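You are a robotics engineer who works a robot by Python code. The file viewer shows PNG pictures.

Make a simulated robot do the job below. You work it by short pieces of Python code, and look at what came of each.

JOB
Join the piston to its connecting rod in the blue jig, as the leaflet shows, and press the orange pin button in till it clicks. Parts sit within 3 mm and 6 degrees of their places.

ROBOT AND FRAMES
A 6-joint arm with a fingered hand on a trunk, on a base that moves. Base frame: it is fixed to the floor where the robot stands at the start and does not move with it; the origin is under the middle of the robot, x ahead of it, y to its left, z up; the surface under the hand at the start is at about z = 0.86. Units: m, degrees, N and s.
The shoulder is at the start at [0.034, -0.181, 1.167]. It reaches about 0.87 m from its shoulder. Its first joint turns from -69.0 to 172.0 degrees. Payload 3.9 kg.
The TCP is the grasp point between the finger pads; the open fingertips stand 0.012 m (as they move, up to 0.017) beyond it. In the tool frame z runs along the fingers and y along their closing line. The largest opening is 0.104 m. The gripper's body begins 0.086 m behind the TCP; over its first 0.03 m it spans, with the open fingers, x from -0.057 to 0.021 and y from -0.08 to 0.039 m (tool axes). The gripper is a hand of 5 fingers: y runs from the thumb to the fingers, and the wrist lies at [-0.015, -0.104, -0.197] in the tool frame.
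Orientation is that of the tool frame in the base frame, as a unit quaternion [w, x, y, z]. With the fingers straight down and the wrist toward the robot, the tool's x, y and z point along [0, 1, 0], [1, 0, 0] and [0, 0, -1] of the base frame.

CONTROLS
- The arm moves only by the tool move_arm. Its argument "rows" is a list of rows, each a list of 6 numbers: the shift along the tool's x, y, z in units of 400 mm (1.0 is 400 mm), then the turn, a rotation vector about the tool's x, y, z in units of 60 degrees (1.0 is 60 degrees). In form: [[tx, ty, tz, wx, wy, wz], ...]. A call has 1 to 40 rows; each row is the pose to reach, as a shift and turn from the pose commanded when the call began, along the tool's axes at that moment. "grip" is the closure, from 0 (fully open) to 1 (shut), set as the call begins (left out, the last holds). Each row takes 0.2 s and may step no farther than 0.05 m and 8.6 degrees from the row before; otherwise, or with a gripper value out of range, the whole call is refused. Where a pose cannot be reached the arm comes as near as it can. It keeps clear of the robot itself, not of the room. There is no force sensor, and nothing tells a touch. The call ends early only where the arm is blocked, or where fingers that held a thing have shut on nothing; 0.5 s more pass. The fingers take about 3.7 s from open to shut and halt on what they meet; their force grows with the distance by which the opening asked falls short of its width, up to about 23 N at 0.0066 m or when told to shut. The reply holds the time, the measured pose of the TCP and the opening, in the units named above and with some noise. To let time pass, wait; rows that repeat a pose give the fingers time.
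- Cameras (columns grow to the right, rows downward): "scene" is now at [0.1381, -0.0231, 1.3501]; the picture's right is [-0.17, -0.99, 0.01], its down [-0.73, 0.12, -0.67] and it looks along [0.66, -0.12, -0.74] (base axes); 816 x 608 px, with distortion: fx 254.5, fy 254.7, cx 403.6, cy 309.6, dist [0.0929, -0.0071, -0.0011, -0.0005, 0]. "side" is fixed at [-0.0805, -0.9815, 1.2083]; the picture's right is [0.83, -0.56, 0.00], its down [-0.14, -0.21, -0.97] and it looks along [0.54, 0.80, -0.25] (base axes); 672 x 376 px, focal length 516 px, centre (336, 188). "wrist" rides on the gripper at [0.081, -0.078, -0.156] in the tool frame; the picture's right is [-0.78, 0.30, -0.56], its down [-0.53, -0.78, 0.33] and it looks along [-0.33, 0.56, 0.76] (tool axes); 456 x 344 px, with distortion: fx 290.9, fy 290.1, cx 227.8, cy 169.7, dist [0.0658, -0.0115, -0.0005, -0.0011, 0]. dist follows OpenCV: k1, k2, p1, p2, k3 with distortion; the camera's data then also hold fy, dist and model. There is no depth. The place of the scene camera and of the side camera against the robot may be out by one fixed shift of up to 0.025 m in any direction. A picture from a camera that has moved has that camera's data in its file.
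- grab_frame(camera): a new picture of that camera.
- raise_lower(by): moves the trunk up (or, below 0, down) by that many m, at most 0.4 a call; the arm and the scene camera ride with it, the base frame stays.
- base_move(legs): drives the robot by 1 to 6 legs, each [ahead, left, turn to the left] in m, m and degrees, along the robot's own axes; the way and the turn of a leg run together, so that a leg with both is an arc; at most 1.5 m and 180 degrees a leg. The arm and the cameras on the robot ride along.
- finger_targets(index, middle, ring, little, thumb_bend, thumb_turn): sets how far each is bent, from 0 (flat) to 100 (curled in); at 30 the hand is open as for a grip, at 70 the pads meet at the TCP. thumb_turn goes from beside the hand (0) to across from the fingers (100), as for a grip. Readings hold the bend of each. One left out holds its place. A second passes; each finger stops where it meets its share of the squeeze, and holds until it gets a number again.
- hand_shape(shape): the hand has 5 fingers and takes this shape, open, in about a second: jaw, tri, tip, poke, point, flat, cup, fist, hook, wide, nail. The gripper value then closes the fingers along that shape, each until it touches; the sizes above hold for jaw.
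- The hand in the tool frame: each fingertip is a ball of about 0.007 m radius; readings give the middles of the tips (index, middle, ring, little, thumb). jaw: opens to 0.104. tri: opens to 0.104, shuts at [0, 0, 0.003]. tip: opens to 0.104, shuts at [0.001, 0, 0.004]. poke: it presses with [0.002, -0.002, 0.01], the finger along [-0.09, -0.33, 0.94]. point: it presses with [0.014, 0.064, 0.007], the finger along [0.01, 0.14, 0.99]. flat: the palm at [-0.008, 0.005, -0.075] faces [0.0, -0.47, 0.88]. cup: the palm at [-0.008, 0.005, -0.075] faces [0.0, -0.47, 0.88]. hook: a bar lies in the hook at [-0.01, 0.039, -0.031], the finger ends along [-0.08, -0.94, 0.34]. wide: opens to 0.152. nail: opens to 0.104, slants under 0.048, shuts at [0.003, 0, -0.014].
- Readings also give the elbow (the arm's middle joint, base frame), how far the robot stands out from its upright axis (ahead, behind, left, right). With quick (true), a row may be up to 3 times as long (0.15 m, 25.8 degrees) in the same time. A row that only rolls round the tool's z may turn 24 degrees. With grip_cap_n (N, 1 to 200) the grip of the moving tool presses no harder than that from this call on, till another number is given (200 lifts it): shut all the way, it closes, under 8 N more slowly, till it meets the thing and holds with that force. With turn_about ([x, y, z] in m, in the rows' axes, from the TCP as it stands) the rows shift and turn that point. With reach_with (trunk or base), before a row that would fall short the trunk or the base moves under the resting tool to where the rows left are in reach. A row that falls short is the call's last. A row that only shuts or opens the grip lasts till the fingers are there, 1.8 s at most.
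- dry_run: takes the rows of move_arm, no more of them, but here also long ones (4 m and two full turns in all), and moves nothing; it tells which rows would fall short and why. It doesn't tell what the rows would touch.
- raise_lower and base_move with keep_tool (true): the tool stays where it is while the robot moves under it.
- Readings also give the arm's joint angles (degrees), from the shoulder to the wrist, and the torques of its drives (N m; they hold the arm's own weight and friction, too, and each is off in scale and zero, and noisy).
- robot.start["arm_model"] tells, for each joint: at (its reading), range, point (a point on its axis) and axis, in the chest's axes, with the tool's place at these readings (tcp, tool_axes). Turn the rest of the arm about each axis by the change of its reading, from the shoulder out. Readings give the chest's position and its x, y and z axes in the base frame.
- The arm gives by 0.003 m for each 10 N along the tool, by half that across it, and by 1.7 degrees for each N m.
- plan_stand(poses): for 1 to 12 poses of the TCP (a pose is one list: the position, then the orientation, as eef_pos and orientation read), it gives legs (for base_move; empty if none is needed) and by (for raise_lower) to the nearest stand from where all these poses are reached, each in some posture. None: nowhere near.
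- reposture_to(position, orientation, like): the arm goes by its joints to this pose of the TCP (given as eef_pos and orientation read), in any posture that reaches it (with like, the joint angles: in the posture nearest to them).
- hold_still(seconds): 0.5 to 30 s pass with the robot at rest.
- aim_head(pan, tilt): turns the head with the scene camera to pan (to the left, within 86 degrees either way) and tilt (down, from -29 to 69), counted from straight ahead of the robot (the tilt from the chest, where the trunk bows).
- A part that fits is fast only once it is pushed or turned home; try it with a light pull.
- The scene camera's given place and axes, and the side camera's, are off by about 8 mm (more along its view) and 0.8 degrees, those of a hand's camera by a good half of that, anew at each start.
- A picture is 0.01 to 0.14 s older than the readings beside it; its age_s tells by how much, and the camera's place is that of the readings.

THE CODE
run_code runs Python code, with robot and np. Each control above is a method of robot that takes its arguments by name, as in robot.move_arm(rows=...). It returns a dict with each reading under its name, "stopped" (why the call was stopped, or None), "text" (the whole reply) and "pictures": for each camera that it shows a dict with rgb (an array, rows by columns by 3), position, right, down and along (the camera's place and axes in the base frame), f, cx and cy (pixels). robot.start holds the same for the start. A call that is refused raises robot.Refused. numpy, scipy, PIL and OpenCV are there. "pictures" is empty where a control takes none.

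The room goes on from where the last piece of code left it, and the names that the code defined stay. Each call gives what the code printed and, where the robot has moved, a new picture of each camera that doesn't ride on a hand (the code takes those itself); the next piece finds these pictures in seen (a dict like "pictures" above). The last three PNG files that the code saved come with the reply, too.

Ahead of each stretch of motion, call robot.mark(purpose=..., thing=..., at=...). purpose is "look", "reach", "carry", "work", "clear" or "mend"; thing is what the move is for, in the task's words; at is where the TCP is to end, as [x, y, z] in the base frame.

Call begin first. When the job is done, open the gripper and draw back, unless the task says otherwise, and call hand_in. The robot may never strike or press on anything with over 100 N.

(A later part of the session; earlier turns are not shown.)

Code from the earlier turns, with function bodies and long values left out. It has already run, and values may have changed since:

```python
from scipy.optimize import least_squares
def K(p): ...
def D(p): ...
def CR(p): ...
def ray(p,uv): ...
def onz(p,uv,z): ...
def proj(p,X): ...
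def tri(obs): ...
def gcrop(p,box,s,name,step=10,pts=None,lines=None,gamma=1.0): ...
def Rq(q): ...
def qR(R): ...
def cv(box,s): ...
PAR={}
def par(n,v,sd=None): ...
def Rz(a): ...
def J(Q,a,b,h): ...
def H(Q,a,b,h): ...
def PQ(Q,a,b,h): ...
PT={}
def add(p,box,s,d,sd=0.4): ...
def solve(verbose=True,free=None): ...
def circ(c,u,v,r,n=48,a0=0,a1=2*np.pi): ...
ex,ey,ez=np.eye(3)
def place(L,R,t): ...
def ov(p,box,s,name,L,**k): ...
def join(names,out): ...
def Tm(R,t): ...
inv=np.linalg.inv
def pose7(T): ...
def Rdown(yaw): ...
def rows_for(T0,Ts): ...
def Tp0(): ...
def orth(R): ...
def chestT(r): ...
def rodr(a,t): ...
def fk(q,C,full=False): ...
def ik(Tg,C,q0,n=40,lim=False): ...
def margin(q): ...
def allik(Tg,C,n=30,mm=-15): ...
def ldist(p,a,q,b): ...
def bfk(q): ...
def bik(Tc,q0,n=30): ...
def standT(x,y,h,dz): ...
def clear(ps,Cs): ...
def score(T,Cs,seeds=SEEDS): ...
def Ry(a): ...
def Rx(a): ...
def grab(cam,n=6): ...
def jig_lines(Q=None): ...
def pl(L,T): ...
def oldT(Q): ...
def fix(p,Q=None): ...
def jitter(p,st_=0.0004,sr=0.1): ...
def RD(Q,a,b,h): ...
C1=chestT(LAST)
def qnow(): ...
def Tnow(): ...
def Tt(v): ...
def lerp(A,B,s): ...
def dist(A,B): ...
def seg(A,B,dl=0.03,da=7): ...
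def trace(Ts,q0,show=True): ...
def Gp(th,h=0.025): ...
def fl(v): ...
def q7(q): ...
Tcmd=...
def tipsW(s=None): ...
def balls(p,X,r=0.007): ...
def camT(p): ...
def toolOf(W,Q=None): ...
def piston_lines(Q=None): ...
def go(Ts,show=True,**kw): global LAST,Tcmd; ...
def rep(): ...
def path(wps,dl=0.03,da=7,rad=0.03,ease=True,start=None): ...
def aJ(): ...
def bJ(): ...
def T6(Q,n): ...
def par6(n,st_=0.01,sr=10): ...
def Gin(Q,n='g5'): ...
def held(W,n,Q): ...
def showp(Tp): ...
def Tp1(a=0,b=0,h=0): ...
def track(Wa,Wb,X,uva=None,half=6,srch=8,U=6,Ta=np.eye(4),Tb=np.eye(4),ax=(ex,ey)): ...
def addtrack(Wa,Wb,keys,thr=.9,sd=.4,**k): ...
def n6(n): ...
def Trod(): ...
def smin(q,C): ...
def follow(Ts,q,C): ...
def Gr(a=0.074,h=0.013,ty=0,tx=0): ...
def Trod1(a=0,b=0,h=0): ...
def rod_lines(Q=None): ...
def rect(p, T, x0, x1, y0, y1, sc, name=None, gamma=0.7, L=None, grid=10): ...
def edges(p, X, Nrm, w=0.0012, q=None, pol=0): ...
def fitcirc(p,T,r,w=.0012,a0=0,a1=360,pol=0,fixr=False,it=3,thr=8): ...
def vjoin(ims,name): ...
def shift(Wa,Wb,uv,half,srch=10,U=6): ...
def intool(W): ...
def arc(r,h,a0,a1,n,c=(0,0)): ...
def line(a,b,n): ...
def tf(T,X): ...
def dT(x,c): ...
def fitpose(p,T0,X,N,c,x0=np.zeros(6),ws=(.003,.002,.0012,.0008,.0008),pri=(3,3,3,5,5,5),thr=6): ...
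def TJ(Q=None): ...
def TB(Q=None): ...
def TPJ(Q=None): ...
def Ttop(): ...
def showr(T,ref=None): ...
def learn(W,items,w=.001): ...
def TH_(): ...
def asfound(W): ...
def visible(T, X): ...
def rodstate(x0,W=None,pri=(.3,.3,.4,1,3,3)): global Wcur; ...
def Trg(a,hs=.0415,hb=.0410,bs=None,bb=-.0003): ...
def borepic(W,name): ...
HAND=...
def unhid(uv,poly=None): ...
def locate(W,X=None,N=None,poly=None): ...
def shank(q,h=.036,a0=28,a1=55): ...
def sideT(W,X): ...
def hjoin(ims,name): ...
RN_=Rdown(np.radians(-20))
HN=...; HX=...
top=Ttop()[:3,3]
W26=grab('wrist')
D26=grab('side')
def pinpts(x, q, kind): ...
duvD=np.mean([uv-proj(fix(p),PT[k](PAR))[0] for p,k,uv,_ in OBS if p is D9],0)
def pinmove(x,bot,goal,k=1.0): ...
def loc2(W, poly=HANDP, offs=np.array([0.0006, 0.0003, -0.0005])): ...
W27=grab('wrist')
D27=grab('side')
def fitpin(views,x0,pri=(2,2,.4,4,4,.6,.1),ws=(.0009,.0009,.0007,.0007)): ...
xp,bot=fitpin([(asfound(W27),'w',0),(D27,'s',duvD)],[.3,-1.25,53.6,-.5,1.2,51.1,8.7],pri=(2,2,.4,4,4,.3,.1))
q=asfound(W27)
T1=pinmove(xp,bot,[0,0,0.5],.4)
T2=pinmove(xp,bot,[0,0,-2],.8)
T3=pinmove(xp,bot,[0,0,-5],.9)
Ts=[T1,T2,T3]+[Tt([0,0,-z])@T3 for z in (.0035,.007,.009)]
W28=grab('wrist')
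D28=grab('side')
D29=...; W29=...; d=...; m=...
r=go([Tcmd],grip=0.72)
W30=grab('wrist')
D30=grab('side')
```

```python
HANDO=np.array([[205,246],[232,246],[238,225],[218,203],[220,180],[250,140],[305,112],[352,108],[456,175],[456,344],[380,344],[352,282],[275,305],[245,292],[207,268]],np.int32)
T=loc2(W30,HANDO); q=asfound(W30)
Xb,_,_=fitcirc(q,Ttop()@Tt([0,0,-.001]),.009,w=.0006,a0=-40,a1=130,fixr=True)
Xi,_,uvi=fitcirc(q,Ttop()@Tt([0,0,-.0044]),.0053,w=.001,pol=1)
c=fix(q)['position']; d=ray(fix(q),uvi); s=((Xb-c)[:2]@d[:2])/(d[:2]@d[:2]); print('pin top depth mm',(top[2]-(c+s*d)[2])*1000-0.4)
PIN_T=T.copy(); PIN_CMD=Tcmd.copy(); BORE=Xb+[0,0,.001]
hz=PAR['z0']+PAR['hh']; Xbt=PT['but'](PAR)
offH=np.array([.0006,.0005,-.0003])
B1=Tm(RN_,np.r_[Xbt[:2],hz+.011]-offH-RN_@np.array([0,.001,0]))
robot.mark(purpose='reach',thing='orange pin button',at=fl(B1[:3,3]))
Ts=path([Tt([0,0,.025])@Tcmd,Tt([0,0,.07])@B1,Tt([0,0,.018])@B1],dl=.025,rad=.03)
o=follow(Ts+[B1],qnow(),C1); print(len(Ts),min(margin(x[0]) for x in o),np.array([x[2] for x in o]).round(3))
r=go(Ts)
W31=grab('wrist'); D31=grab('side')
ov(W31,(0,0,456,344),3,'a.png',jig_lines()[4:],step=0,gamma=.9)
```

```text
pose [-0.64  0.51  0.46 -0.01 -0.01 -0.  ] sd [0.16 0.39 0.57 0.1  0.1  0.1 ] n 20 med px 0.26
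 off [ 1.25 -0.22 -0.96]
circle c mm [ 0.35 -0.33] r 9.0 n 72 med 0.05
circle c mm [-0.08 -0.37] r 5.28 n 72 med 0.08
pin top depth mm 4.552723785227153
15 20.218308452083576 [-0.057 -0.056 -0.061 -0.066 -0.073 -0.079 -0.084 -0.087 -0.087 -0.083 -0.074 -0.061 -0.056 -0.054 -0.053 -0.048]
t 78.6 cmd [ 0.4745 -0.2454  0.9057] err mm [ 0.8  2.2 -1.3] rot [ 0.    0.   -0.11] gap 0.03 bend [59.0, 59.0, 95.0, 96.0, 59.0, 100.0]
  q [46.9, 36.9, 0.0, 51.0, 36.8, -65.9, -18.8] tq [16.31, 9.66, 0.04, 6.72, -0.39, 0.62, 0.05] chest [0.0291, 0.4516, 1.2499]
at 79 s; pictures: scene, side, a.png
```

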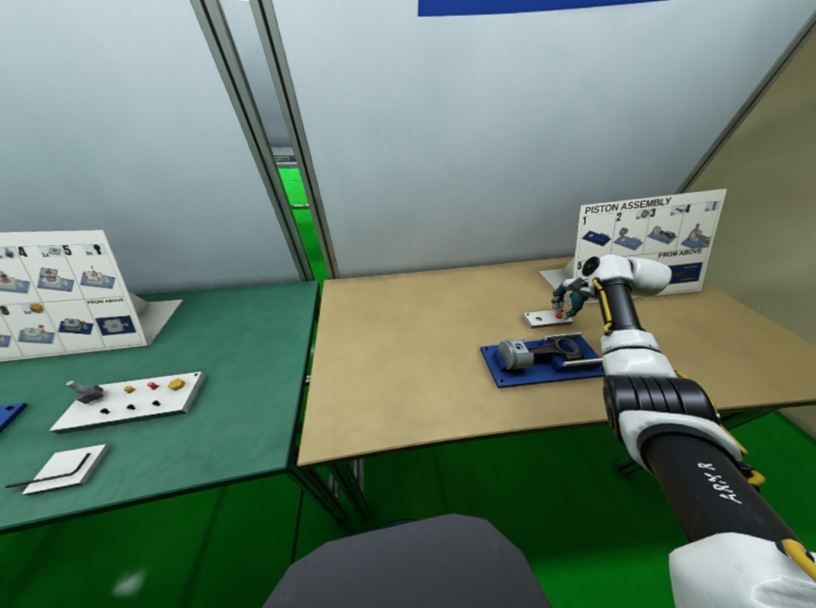

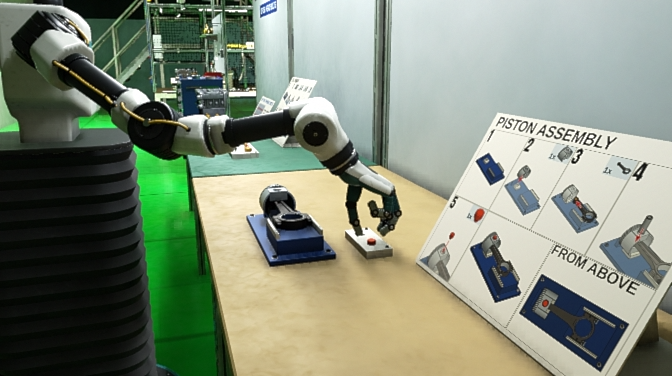

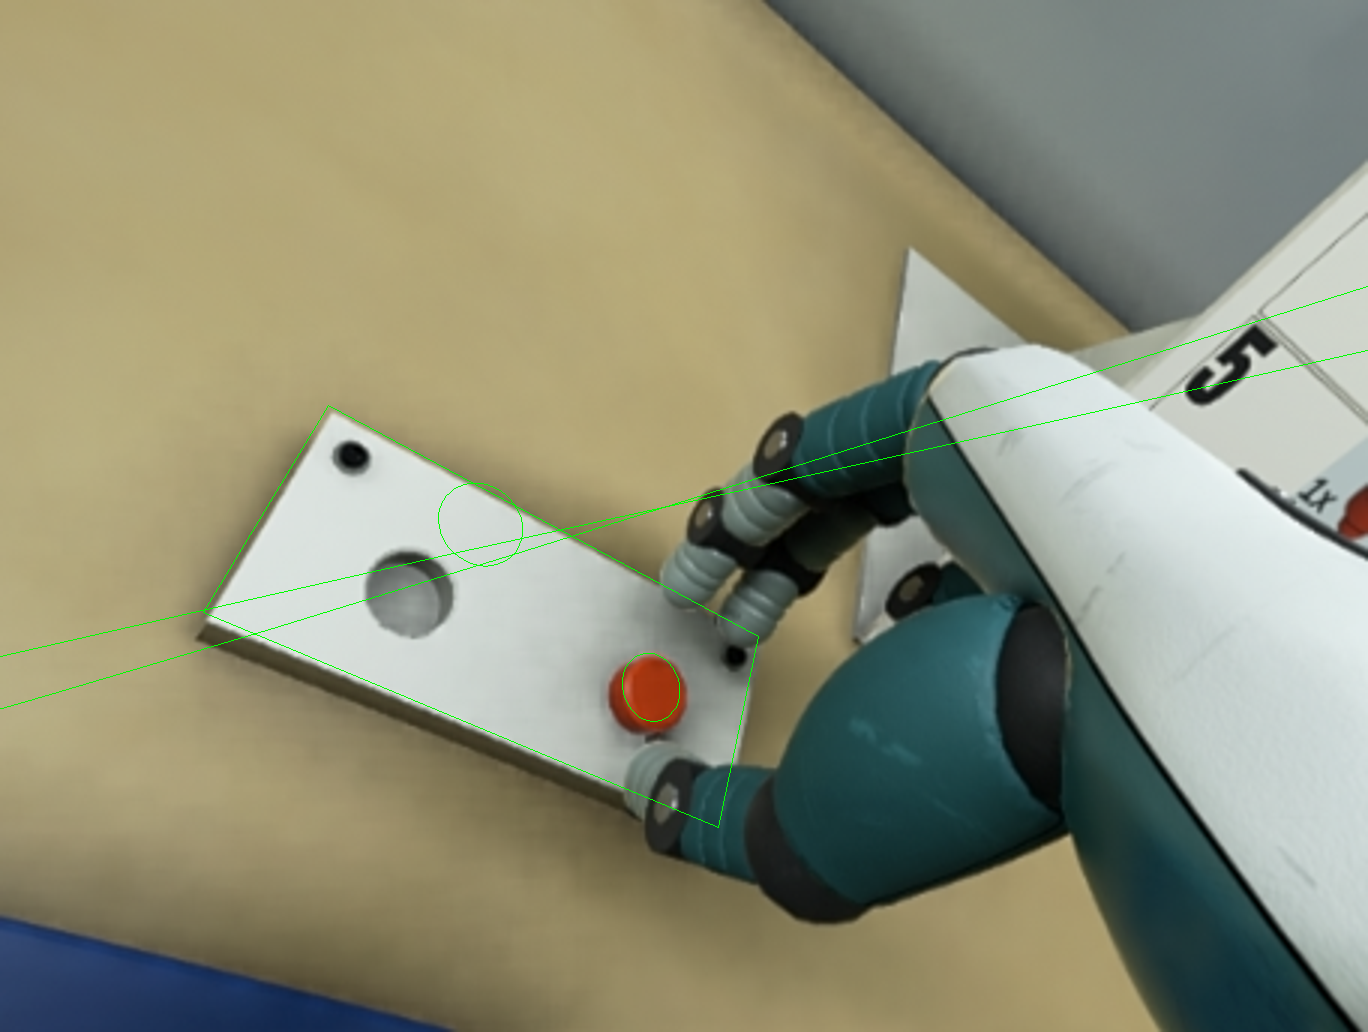

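```python
HANDB=np.array([[205,246],[232,246],[238,222],[216,203],[220,180],[250,140],[305,112],[352,108],[456,175],[456,344],[380,344],[352,282],[275,305],[245,292],[207,268]],np.int32)
T=locate(W31,HX,HN,HANDB); q=asfound(W31)
Xbt2,rb_,_=fitcirc(q,Tt(Xbt-[0,0,.0006]),.0086,w=.001,a0=-120,a1=25)
Xbt3,rb2,_=fitcirc(q,Tt(np.r_[Xbt[:2],hz+.0006]),.0086,w=.001,a0=60,a1=200)
cen=(fitcirc(q,Tt(Xbt2),.0086,w=.001,a0=-120,a1=25,fixr=True)[0]+fitcirc(q,Tt(Xbt3),.0086,w=.001,a0=60,a1=200,fixr=True)[0])/2; print(cen,Xbt)
offH=T[:3,3]-Tcmd[:3,3]
B1=Tm(RN_,np.r_[cen[:2],hz+.0112]-offH-RN_@np.array([-.0002,.001,0]))
r=go(path([B1],dl=.006))
W32=grab('wrist'); D32=grab('side'); T=locate(W32,HX,HN,HANDB); print('button centre in tool',tf(inv(T),cen)*1000, 'tcp over holder',T[2,3]-hz)
gcrop(W32,(180,170,290,290),6,'/tmp/a.jpg',step=0); gcrop(D32,(345,215,400,265),14,'/tmp/b.jpg',step=0,gamma=.7); join(['/tmp/a.jpg','/tmp/b.jpg'],'a.png')
```

```text
pose [-1.28 -0.7   1.02 -0.08  0.01  0.11] sd [0.15 0.12 0.38 0.16 0.15 0.1 ] n 53 med px 0.13
 off [ 0.63  2.05 -1.01]
circle c mm [-0.08 -0.41] r 8.71 n 72 med 0.08
circle c mm [-0.06 -0.2 ] r 8.76 n 72 med 0.05
circle c mm [ 0.07 -0.11] r 8.6 n 72 med 0.08
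circle c mm [-0.1   0.15] r 8.6 n 72 med 0.05
[ 0.4759 -0.2455  0.8805] [ 0.476  -0.2452  0.8846]
t 79.7 cmd [ 0.4744 -0.247   0.8886] err mm [-0.6  0.1  0.3] rot [ 0.03  0.16 -0.11] gap 0.03 bend [59.0, 59.0, 95.0, 96.0, 59.0, 100.0]
  q [47.7, 36.3, 0.0, 47.0, 36.9, -63.3, -20.9] tq [16.68, 9.64, -0.01, 7.0, -0.39, 0.79, 0.02] chest [0.0292, 0.4516, 1.2499]
pose [-0.08 -2.52  0.4  -0.05  0.02  0.02] sd [0.15 0.08 0.36 0.15 0.15 0.09] n 52 med px 0.11
 off [ 0.47  1.48 -0.62]
button centre in tool [0.3847 0.9694 7.4679] tcp over holder 0.011593603153099652
at 80 s; pictures: scene, side, a.png
```

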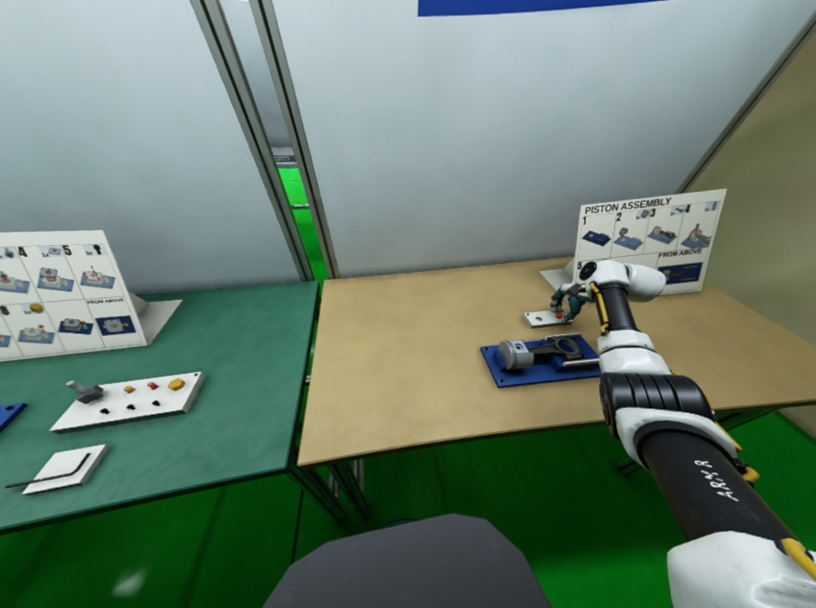

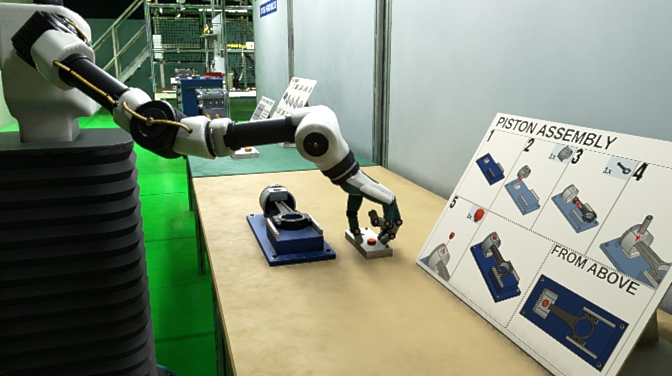

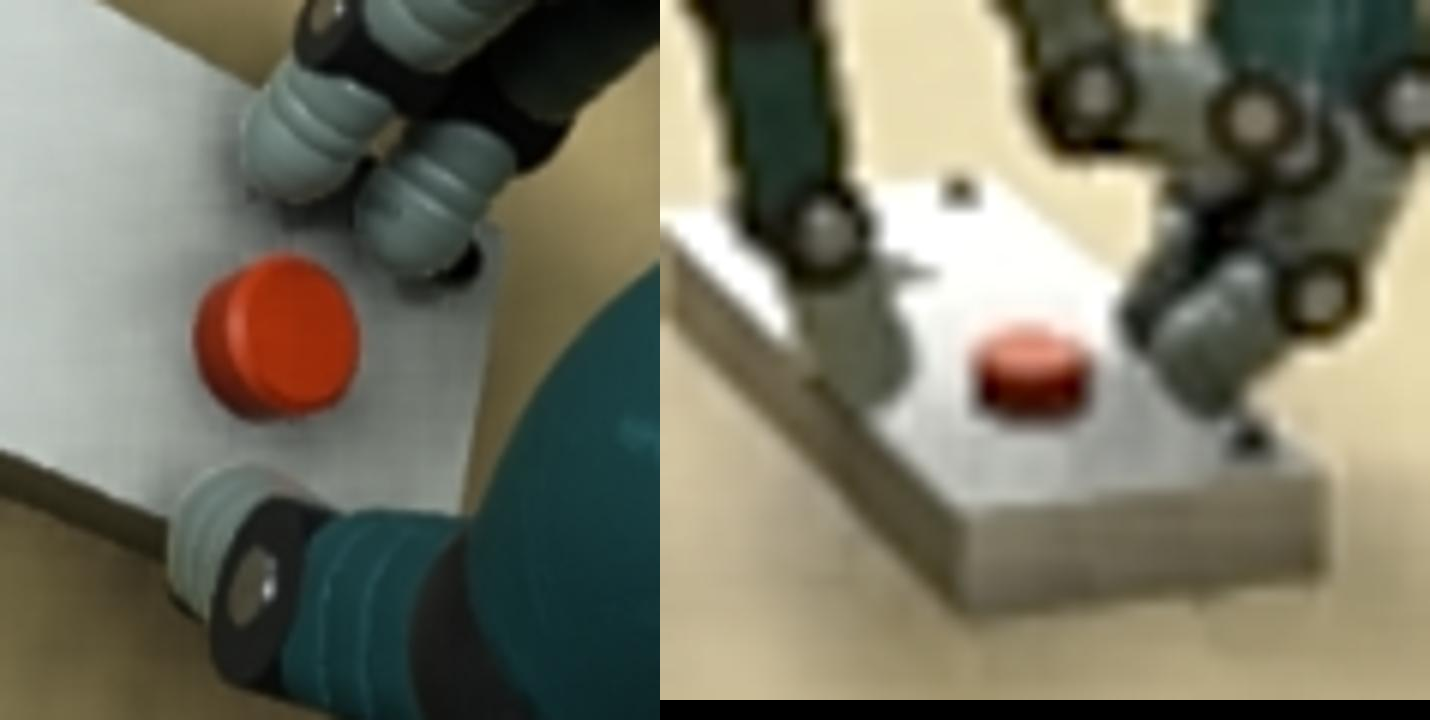

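```python
r=go([Tcmd@Tt([.0004,0,.0009])],grip=1.0,grip_cap_n=6); print(r['fingertips'])
W33=grab('wrist'); D33=grab('side'); T=locate(W33,HX,HN,HAND); print('button centre in tool',tf(inv(T),cen)*1000, 'tcp over holder',T[2,3]-hz)
gcrop(W33,(180,170,290,290),6,'/tmp/a.jpg',step=0); gcrop(D33,(345,215,400,265),14,'/tmp/b.jpg',step=0,gamma=.7); join(['/tmp/a.jpg','/tmp/b.jpg'],'a.png')
```

```text
t 81.7 cmd [ 0.4745 -0.2467  0.8877] err mm [-0.  -1.1 -0.6] rot [ 0.    0.   -0.11] gap 0.0115 bend [67.0, 68.0, 99.0, 100.0, 64.0, 100.0]
  q [47.7, 36.3, 0.0, 46.8, 37.0, -63.1, -21.0] tq [15.37, 8.94, 0.06, 5.85, -0.52, 0.21, -0.02] chest [0.0292, 0.4517, 1.2499]
[[0.0087, 0.0122, 0.0039], [-0.009, 0.0085, 0.0034], [-0.0252, -0.0071, -0.0615], [-0.0362, -0.0081, -0.0665], [-0.0003, -0.0145, 0.0037]]
pose [-0.1  -1.49  0.4  -0.07  0.02  0.09] sd [0.15 0.08 0.35 0.16 0.15 0.1 ] n 52 med px 0.09
 off [ 0.16  0.76 -0.3 ]
button centre in tool [0.7771 1.0046 6.8822] tcp over holder 0.011007579600477158
at 82 s; pictures: scene, side, a.png
```

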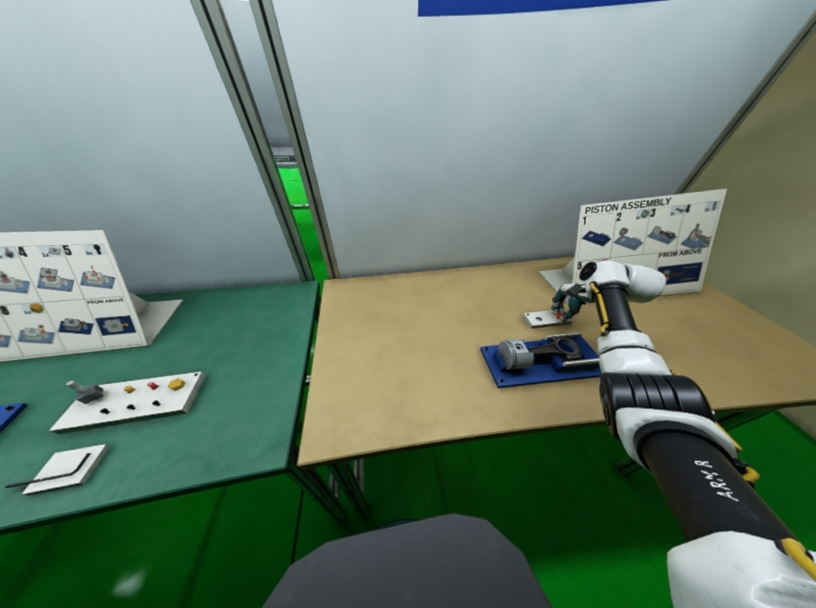

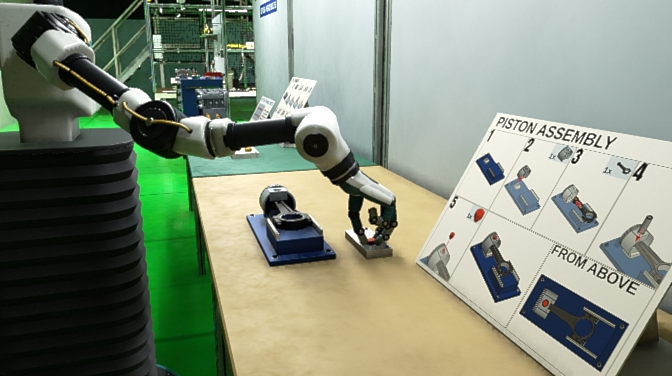

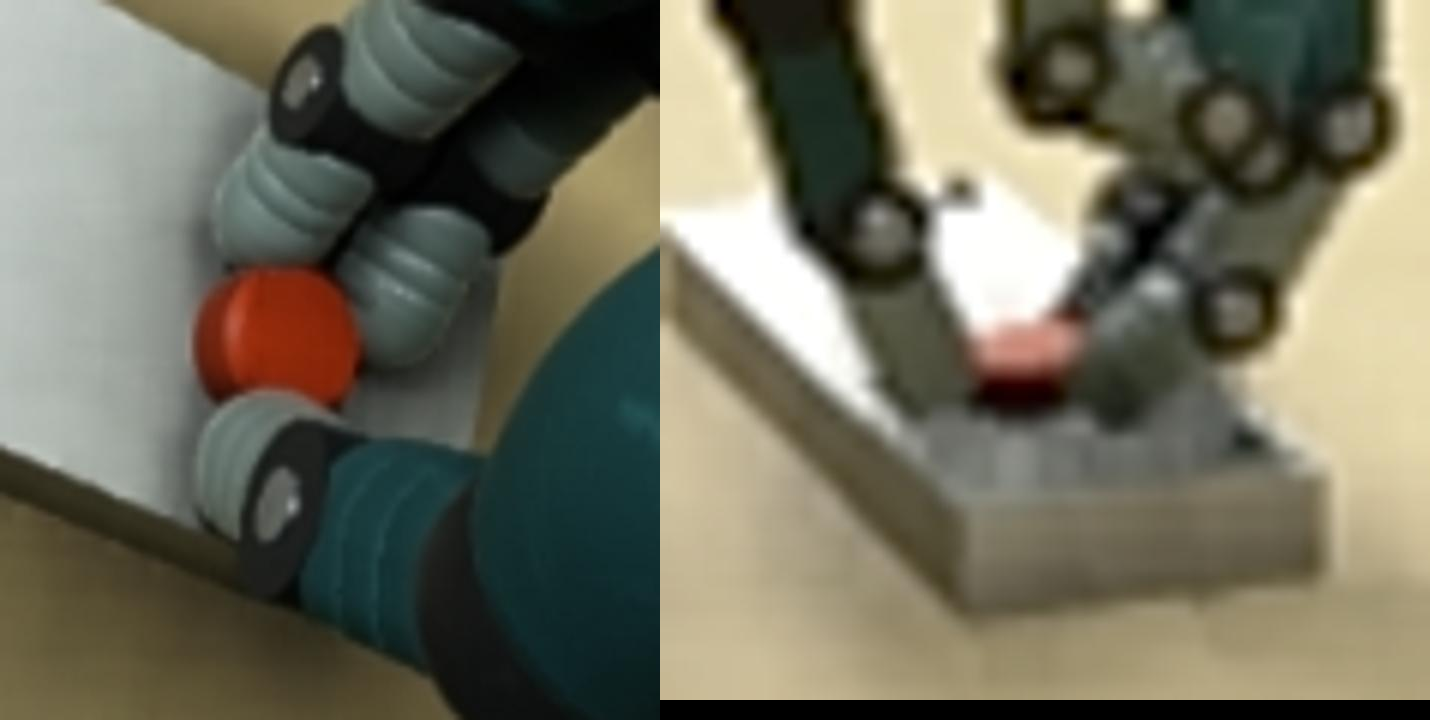

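```python
robot.mark(purpose='carry',thing='orange pin button',at=fl(top+[0,0,.012]))
A=Tcmd.copy()
r=go([Tt([0,0,z])@A for z in (.001,.003,.006,.010,.013,.014)]); print(r['fingertips'])
W34=grab('wrist'); D34=grab('side',12); print(shift(W33,W34,(225,225),9,5))
T=locate(W34,HX,HN,HAND); print('tcp over holder',T[2,3]-hz)
gcrop(W34,(180,170,290,290),6,'/tmp/a.jpg',step=0)
rect(D34,sideT(D34,np.r_[cen[:2],hz]),-25,25,-8,40,15,'/tmp/b.jpg',gamma=.7,grid=4); join(['/tmp/a.jpg','/tmp/b.jpg'],'a.png')
```

```text
t 83.4 cmd [ 0.4745 -0.2467  0.9017] err mm [-0.4 -1.  -0.8] rot [ 0.    0.   -0.11] gap 0.0115 bend [67.0, 69.0, 100.0, 100.0, 64.0, 100.0]
  q [47.8, 36.8, 0.0, 48.9, 36.8, -65.0, -19.9] tq [16.46, 9.67, 0.14, 6.92, -0.43, 0.6, 0.0] chest [0.0291, 0.4515, 1.2499]
[[0.0092, 0.0106, 0.0038], [-0.009, 0.0085, 0.0034], [-0.0244, -0.0049, -0.0658], [-0.0375, -0.0047, -0.0694], [-0.0003, -0.0145, 0.0037]]
(array([-0.6667,  0.6667]), 0.8852424621582031)
pose [-0.49 -0.93  1.73 -0.09  0.02  0.12] sd [0.15 0.11 0.37 0.17 0.15 0.1 ] n 54 med px 0.1
 off [ 0.37  0.57 -1.17]
tcp over holder 0.024135338595806743
at 83 s; pictures: scene, side, a.png
```

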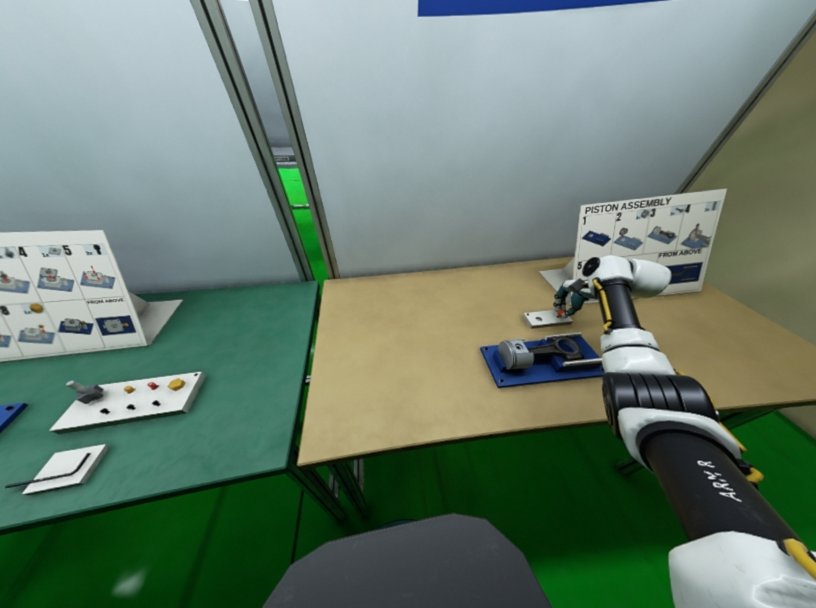

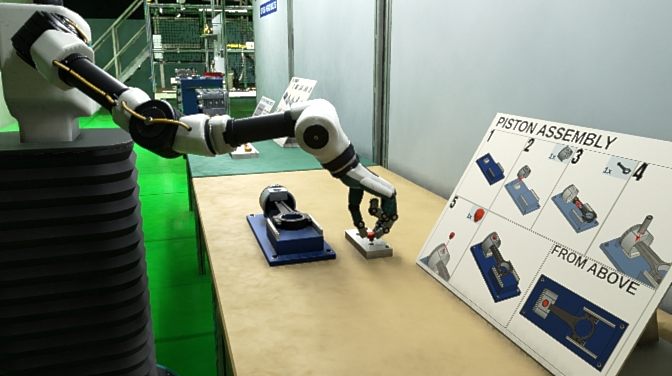

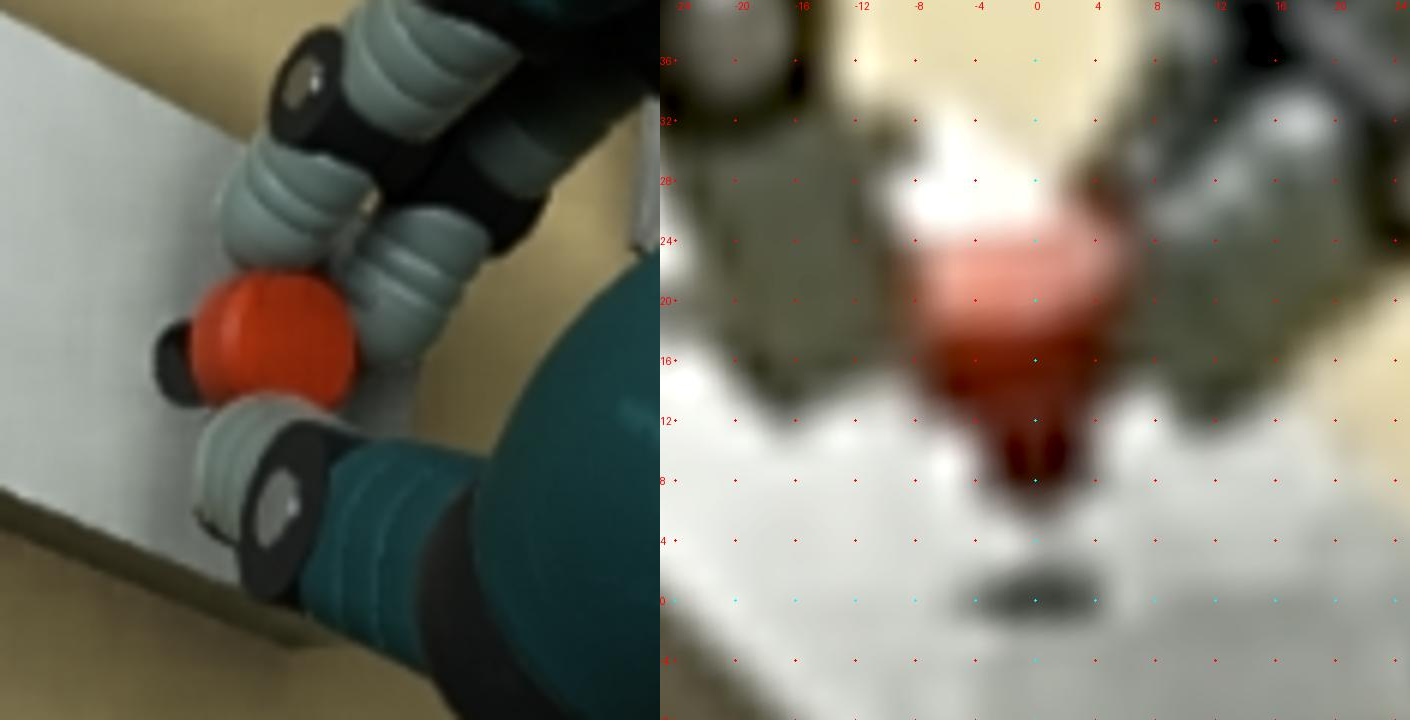

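```python
offJ=PIN_T[:3,3]-PIN_CMD[:3,3]
B2=Tm(RN_,BORE+[0,0,.026]-offJ-RN_@np.array([.001,0,0])); print(B2[:3,3])
Ts=path([Tt([0,0,.075])@Tcmd,Tt([0,0,.018])@B2,B2],dl=.028,rad=.04)
r=go(Ts); print(r['fingertips'])
W35=grab('wrist'); D35=grab('side',12); S35=grab('scene',12); print(shift(W34,W35,(225,225),9,5))
T=loc2(W35,HAND,offJ)
q=asfound(W35)
ov(q,(170,185,270,275),7,'/tmp/a.jpg',[circ(BORE,ex,ey,.0099)],step=0,gamma=.8)
rect(D35,sideT(D35,top),-22,22,-6,36,14,'/tmp/b.jpg',gamma=.7,grid=4); rect(S35,sideT(S35,top),-22,22,-12,36,12,'/tmp/c.jpg',gamma=.7,grid=4); join(['/tmp/a.jpg','/tmp/b.jpg','/tmp/c.jpg'],'a.png')
```

```text
[ 0.3997 -0.0085  0.9686]
t 87.3 cmd [ 0.3997 -0.0085  0.9686] err mm [0.9 0.3 1.2] rot [-0.07  0.09  0.05] gap 0.0107 bend [66.0, 68.0, 100.0, 100.0, 64.0, 100.0]
  q [10.2, 39.5, 0.0, 124.2, 30.9, -90.5, 25.1] tq [10.33, 8.5, 0.05, 4.44, -0.91, 0.61, -0.05] chest [0.0295, 0.4509, 1.2505]
[[0.008, 0.0114, 0.0044], [-0.0084, 0.01, 0.0033], [-0.0251, -0.005, -0.0632], [-0.0362, -0.0064, -0.0685], [-0.0003, -0.0145, 0.0037]]
(array([0.    , 0.1667]), 0.9439660310745239)
pose [ 0.01  0.93  1.18 -0.01 -0.04 -0.01] sd [0.21 0.46 0.94 0.1  0.11 0.1 ] n 16 med px 0.16
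 off [ 1.25 -1.15 -2.14]
at 87 s; pictures: scene, side, a.png
```

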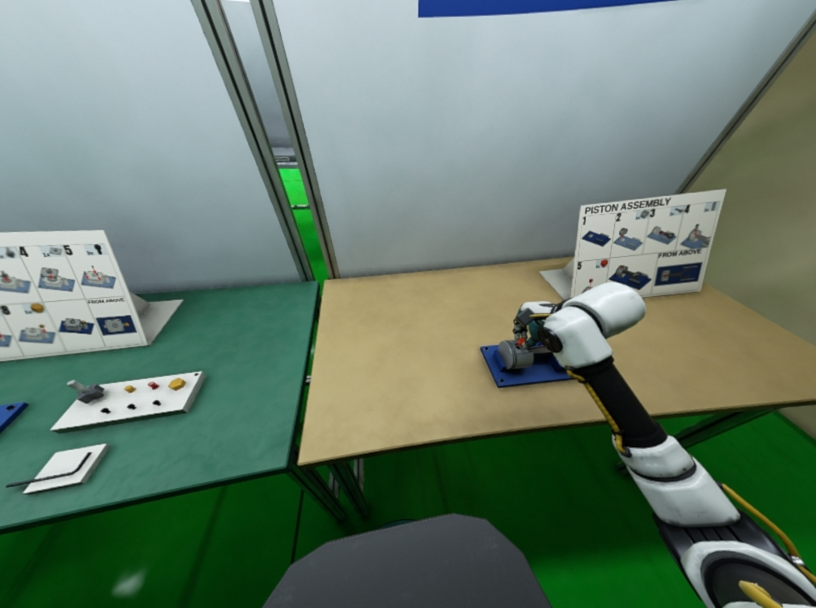

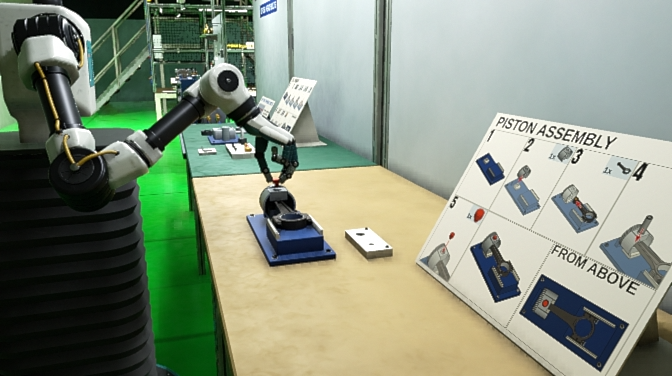

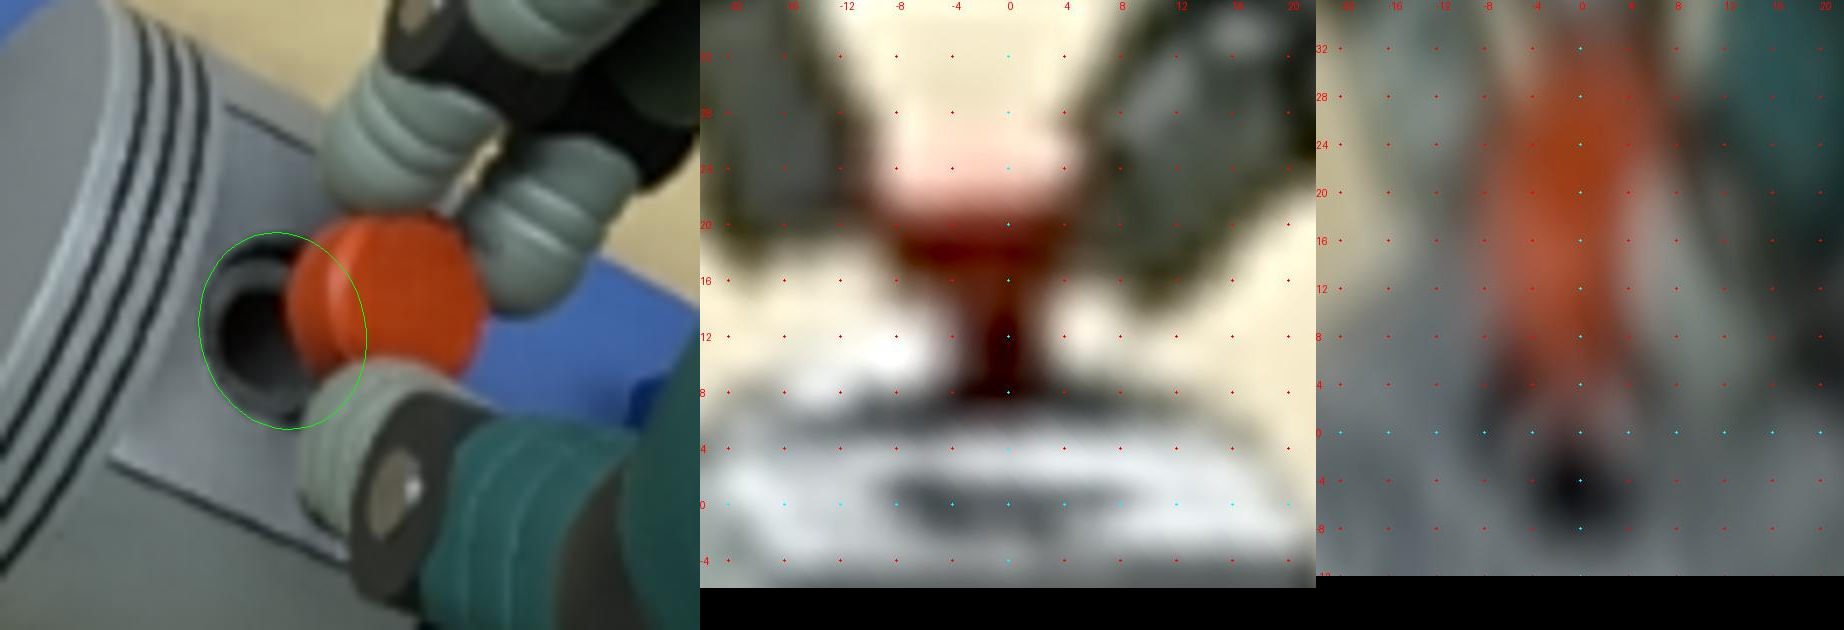

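```python
def redpic(W):
    q=intool(W); a=W['rgb'].astype(float); g=np.clip((a[...,0]-a[...,1])/(a.sum(2)+30)*300,0,255); q['rgb']=np.repeat(g[...,None],3,2).astype(np.uint8); return q
GB=inv(W32['T'])@Tm(Rz(PAR['jyaw']),np.r_[cen[:2],hz])   # button frame: head underside, jig axes
def learnT(p,T,items,w=.0009,pol=0):
    Xs=[];Ns=[]
    for X,N in items:
        E,m=edges(p,tf(T,X),N@T[:3,:3].T,w,pol=pol); E=tf(inv(T),E); d=((E-X)*N).sum(1)*1000; ok=(m>6)&(np.abs(d-np.median(d))<.4); print(ok.sum(),np.median(d).round(2),end=' | '); Xs.append(E[ok]); Ns.append(N[ok])
    return np.concatenate(Xs),np.concatenate(Ns)
BX,BN=learnT(redpic(W32),GB,[arc(8.6,7.6,-22,30,14),arc(8.6,7.6,120,140,5),arc(8.6,.6,155,250,24)])
cB=[0,0,.0075]
for W in (W32,W33,W34,W35): Gb,xb=fitpose(redpic(W),GB,BX,BN,cB,ws=(.0012,.001,.0008),pri=(1.5,1.5,.25,8,8,.01))
# the tool's place from the bore's rim, with the height from the commanded pose
W35['T']=Tt([.0007,0,-.0006])@Tcmd; q=asfound(W35)
Xi2,_,_=fitcirc(q,Tt(BORE-[0,0,.0049]),.0053,w=.0012,a0=10,a1=230,fixr=True,pol=1)
Xr2,_,_=fitcirc(q,Tt(BORE-[0,0,.001]),.009,w=.0012,a0=10,a1=70,fixr=True,pol=1)
Xi1,_,_=fitcirc(asfound(W30),Tt(BORE-[0,0,.0049]),.0053,w=.0012,a0=10,a1=230,fixr=True,pol=1)
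W35['T']=Tt(Xi1-Xi2)@W35['T']; print('off',W35['T'][:3,3]-Tcmd[:3,3])
FB=Tm(Rz(PAR['jyaw']),BORE)
Tb=W35['T']@Gb; d=inv(FB)@Tb; print('head top',tf(d,np.array([0,0,.008]))*1000,'underside',d[:3,3]*1000,'stem tip',tf(d,np.array([0,0,-.008]))*1000,'axis',np.degrees(d[:2,2]), 'BORE vs top',tf(inv(Ttop()),BORE)*1000)
q=asfound(W35); BL=[circ([0,0,.0076],ex,ey,.0086),circ([0,0,.0006],ex,ey,.0086),circ([0,0,-.007],ex,ey,.0042)]
ov(q,(190,205,250,255),10,'/tmp/a.jpg',[circ(Xi1,ex,ey,.0053)],step=0,gamma=.8,pts=proj(fix(q),tf(Tb,BX)))
ov(D35,(264,170,290,196),19,'/tmp/b.jpg',pl(BL,Tb)+[circ(BORE,ex,ey,.009)],step=0,gamma=.8); join(['/tmp/a.jpg','/tmp/b.jpg'],'a.png')
```

```text
14 -0.15 | 5 -0.04 | 24 -0.19 | pose [-0.   -0.    0.   -0.03 -0.01 -0.  ] sd [0.13 0.14 0.24 2.39 1.31 0.01] n 43 med px 0.0
pose [-0.15 -0.75  0.31  0.84 -3.29 -0.  ] sd [0.25 0.24 0.46 4.13 2.83 0.01] n 40 med px 0.19
pose [-0.18 -1.26  0.49  3.29 -4.05 -0.  ] sd [0.33 0.32 0.69 4.03 3.23 0.01] n 40 med px 0.26
pose [-0.64 -1.7   0.16  8.67 -4.15 -0.  ] sd [0.39 0.32 0.32 5.44 4.86 0.01] n 33 med px 0.38
circle c mm [-0.21  0.11] r 5.3 n 64 med 0.05
circle c mm [0.69 0.12] r 9.0 n 72 med 0.05
circle c mm [0.24 0.14] r 5.3 n 72 med 0.1
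off [ 0.0011  0.     -0.0006]
head top [-0.191  -1.0193 22.9191] underside [ 0.3866  0.1965 15.0331] stem tip [0.9642 1.4123 7.1472] axis [-4.1367 -8.7078] BORE vs top [ 0.3446 -0.3266 -0.    ]
at 87 s; pictures: a.png
```

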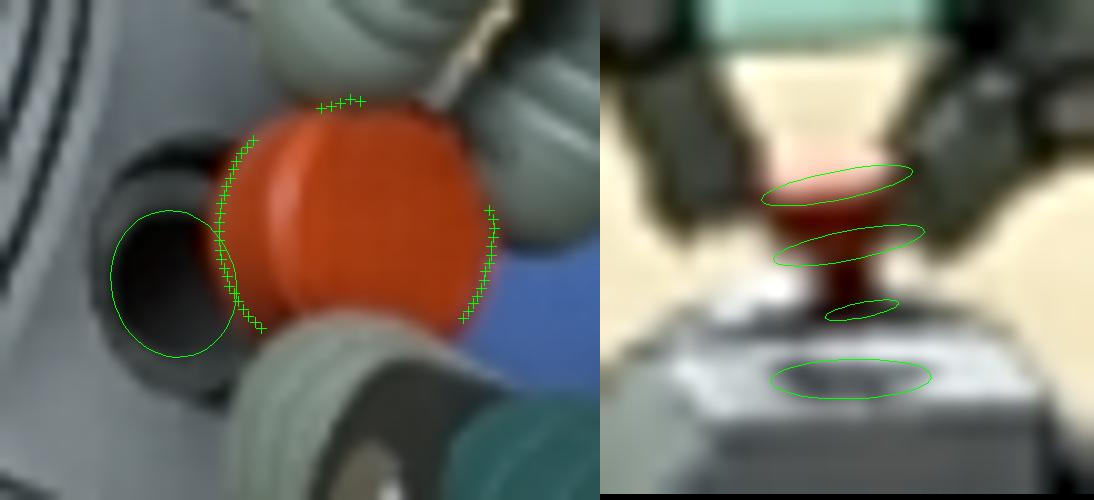

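```python
Tg=Tt(-aJ()*.0004+bJ()*.0002)@Tcmd
h0=W35['T'][2,3]-BORE[2]; print(h0)
dz=h0-.0112
r=go([Tt([0,0,-dz*s])@Tg for s in (.1,.35,.6,.78,.91,1)]); print(r['fingertips'])
W36=grab('wrist'); D36=grab('side',12); print(shift(W35,W36,(227,225),7,5))
gcrop(W36,(170,180,270,280),6,'/tmp/a.jpg',step=0,gamma=.8)
rect(D36,sideT(D36,top),-24,24,-8,30,14,'/tmp/b.jpg',gamma=.7,grid=4); join(['/tmp/a.jpg','/tmp/b.jpg'],'a.png')
```

```text
0.02636121997378571
t 88.8 cmd [ 0.4    -0.0082  0.9535] err mm [0.3 0.3 1.5] rot [ 0.    0.   -0.11] gap 0.0103 bend [66.0, 68.0, 100.0, 100.0, 64.0, 100.0]
  q [8.8, 38.1, 0.0, 123.1, 29.3, -88.6, 24.0] tq [9.33, 8.43, 0.13, 4.89, -0.91, 0.75, -0.03] chest [0.0294, 0.4509, 1.2505]
[[0.008, 0.0114, 0.0044], [-0.0095, 0.0084, 0.004], [-0.0251, -0.005, -0.0632], [-0.037, -0.0061, -0.0678], [0.0017, -0.0155, 0.0031]]
(array([-0.6667,  0.    ]), 0.9152660369873047)
at 89 s; pictures: scene, side, a.png
```

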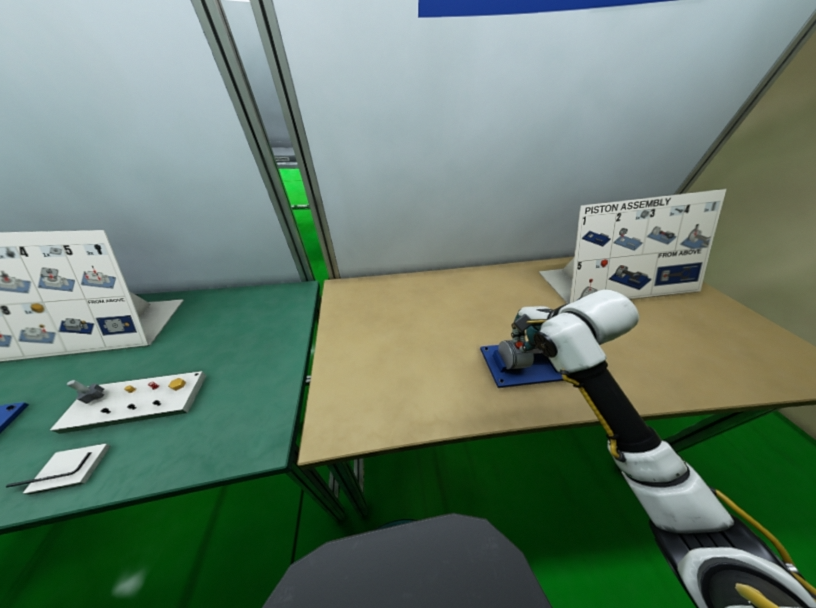

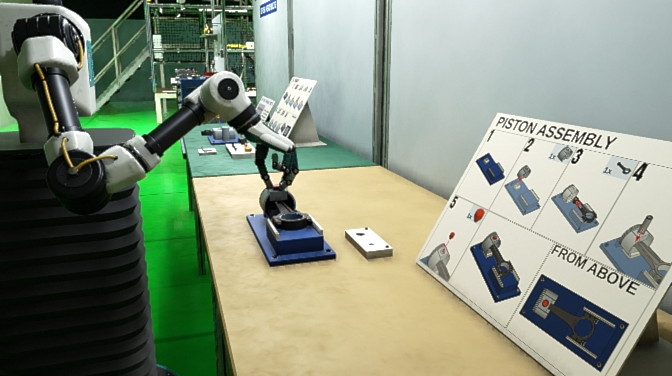

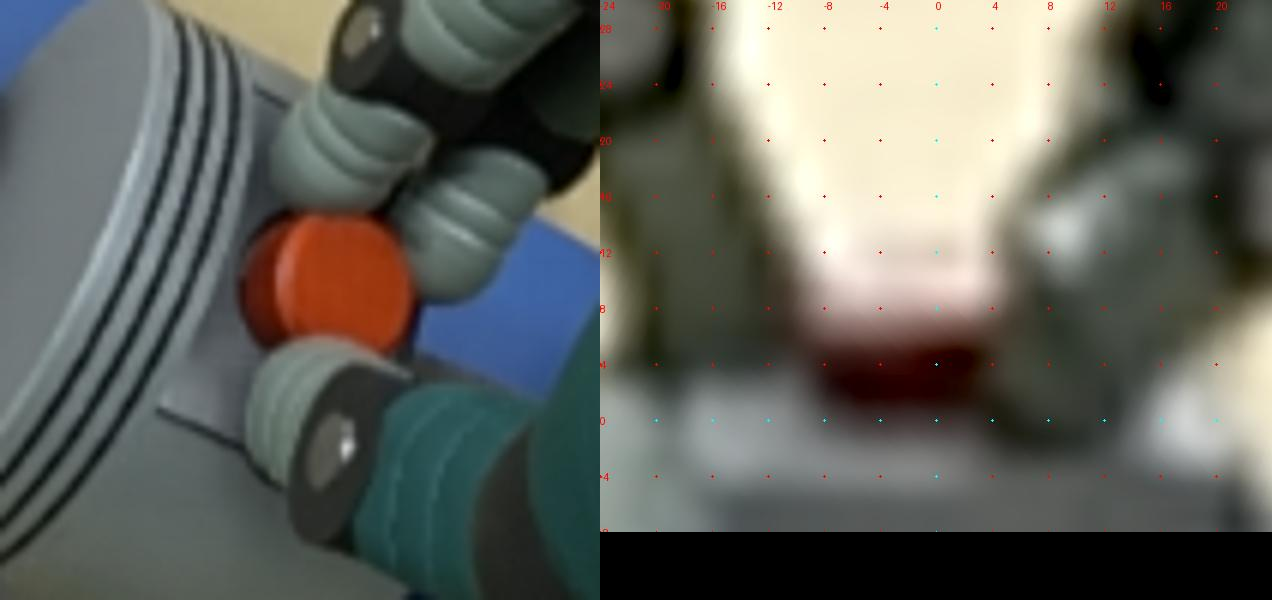

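```python
r=go([Tt([0,0,-.0008])@Tt(bJ()*.0002)@Tcmd])
r=go([Tcmd],grip=0.78); print(r['fingertips'])
W37=grab('wrist'); D37=grab('side',12)
gcrop(W37,(170,180,270,280),6,'/tmp/a.jpg',step=0,gamma=.8)
rect(D37,sideT(D37,top),-24,24,-8,30,14,'/tmp/b.jpg',gamma=.7,grid=4); join(['/tmp/a.jpg','/tmp/b.jpg'],'a.png')
```

```text
t 89.1 cmd [ 0.4002 -0.0082  0.9527] err mm [0.3 0.  2.1] rot [ 0.13 -0.19  0.05] gap 0.0102 bend [67.0, 68.0, 100.0, 100.0, 64.0, 100.0]
  q [8.8, 38.1, 0.0, 123.0, 29.2, -88.5, 23.9] tq [8.59, 8.11, 0.01, 4.21, -0.88, 0.6, -0.09] chest [0.0292, 0.4511, 1.2505]
t 90.5 cmd [ 0.4002 -0.0082  0.9527] err mm [ 1.1 -1.   0. ] rot [-0.09 -0.07 -0.04] gap 0.0262 bend [59.0, 59.0, 97.0, 97.0, 60.0, 100.0]
  q [8.7, 38.1, 0.0, 123.0, 29.1, -88.4, 23.9] tq [9.24, 7.99, 0.08, 4.63, -0.73, 0.4, -0.04] chest [0.0292, 0.4511, 1.2505]
[[0.0085, 0.0215, 0.0037], [-0.0094, 0.0205, 0.0043], [-0.0255, -0.006, -0.0582], [-0.0358, -0.0086, -0.0624], [0.0013, -0.02, 0.0024]]
at 90 s; pictures: scene, side, a.png
```

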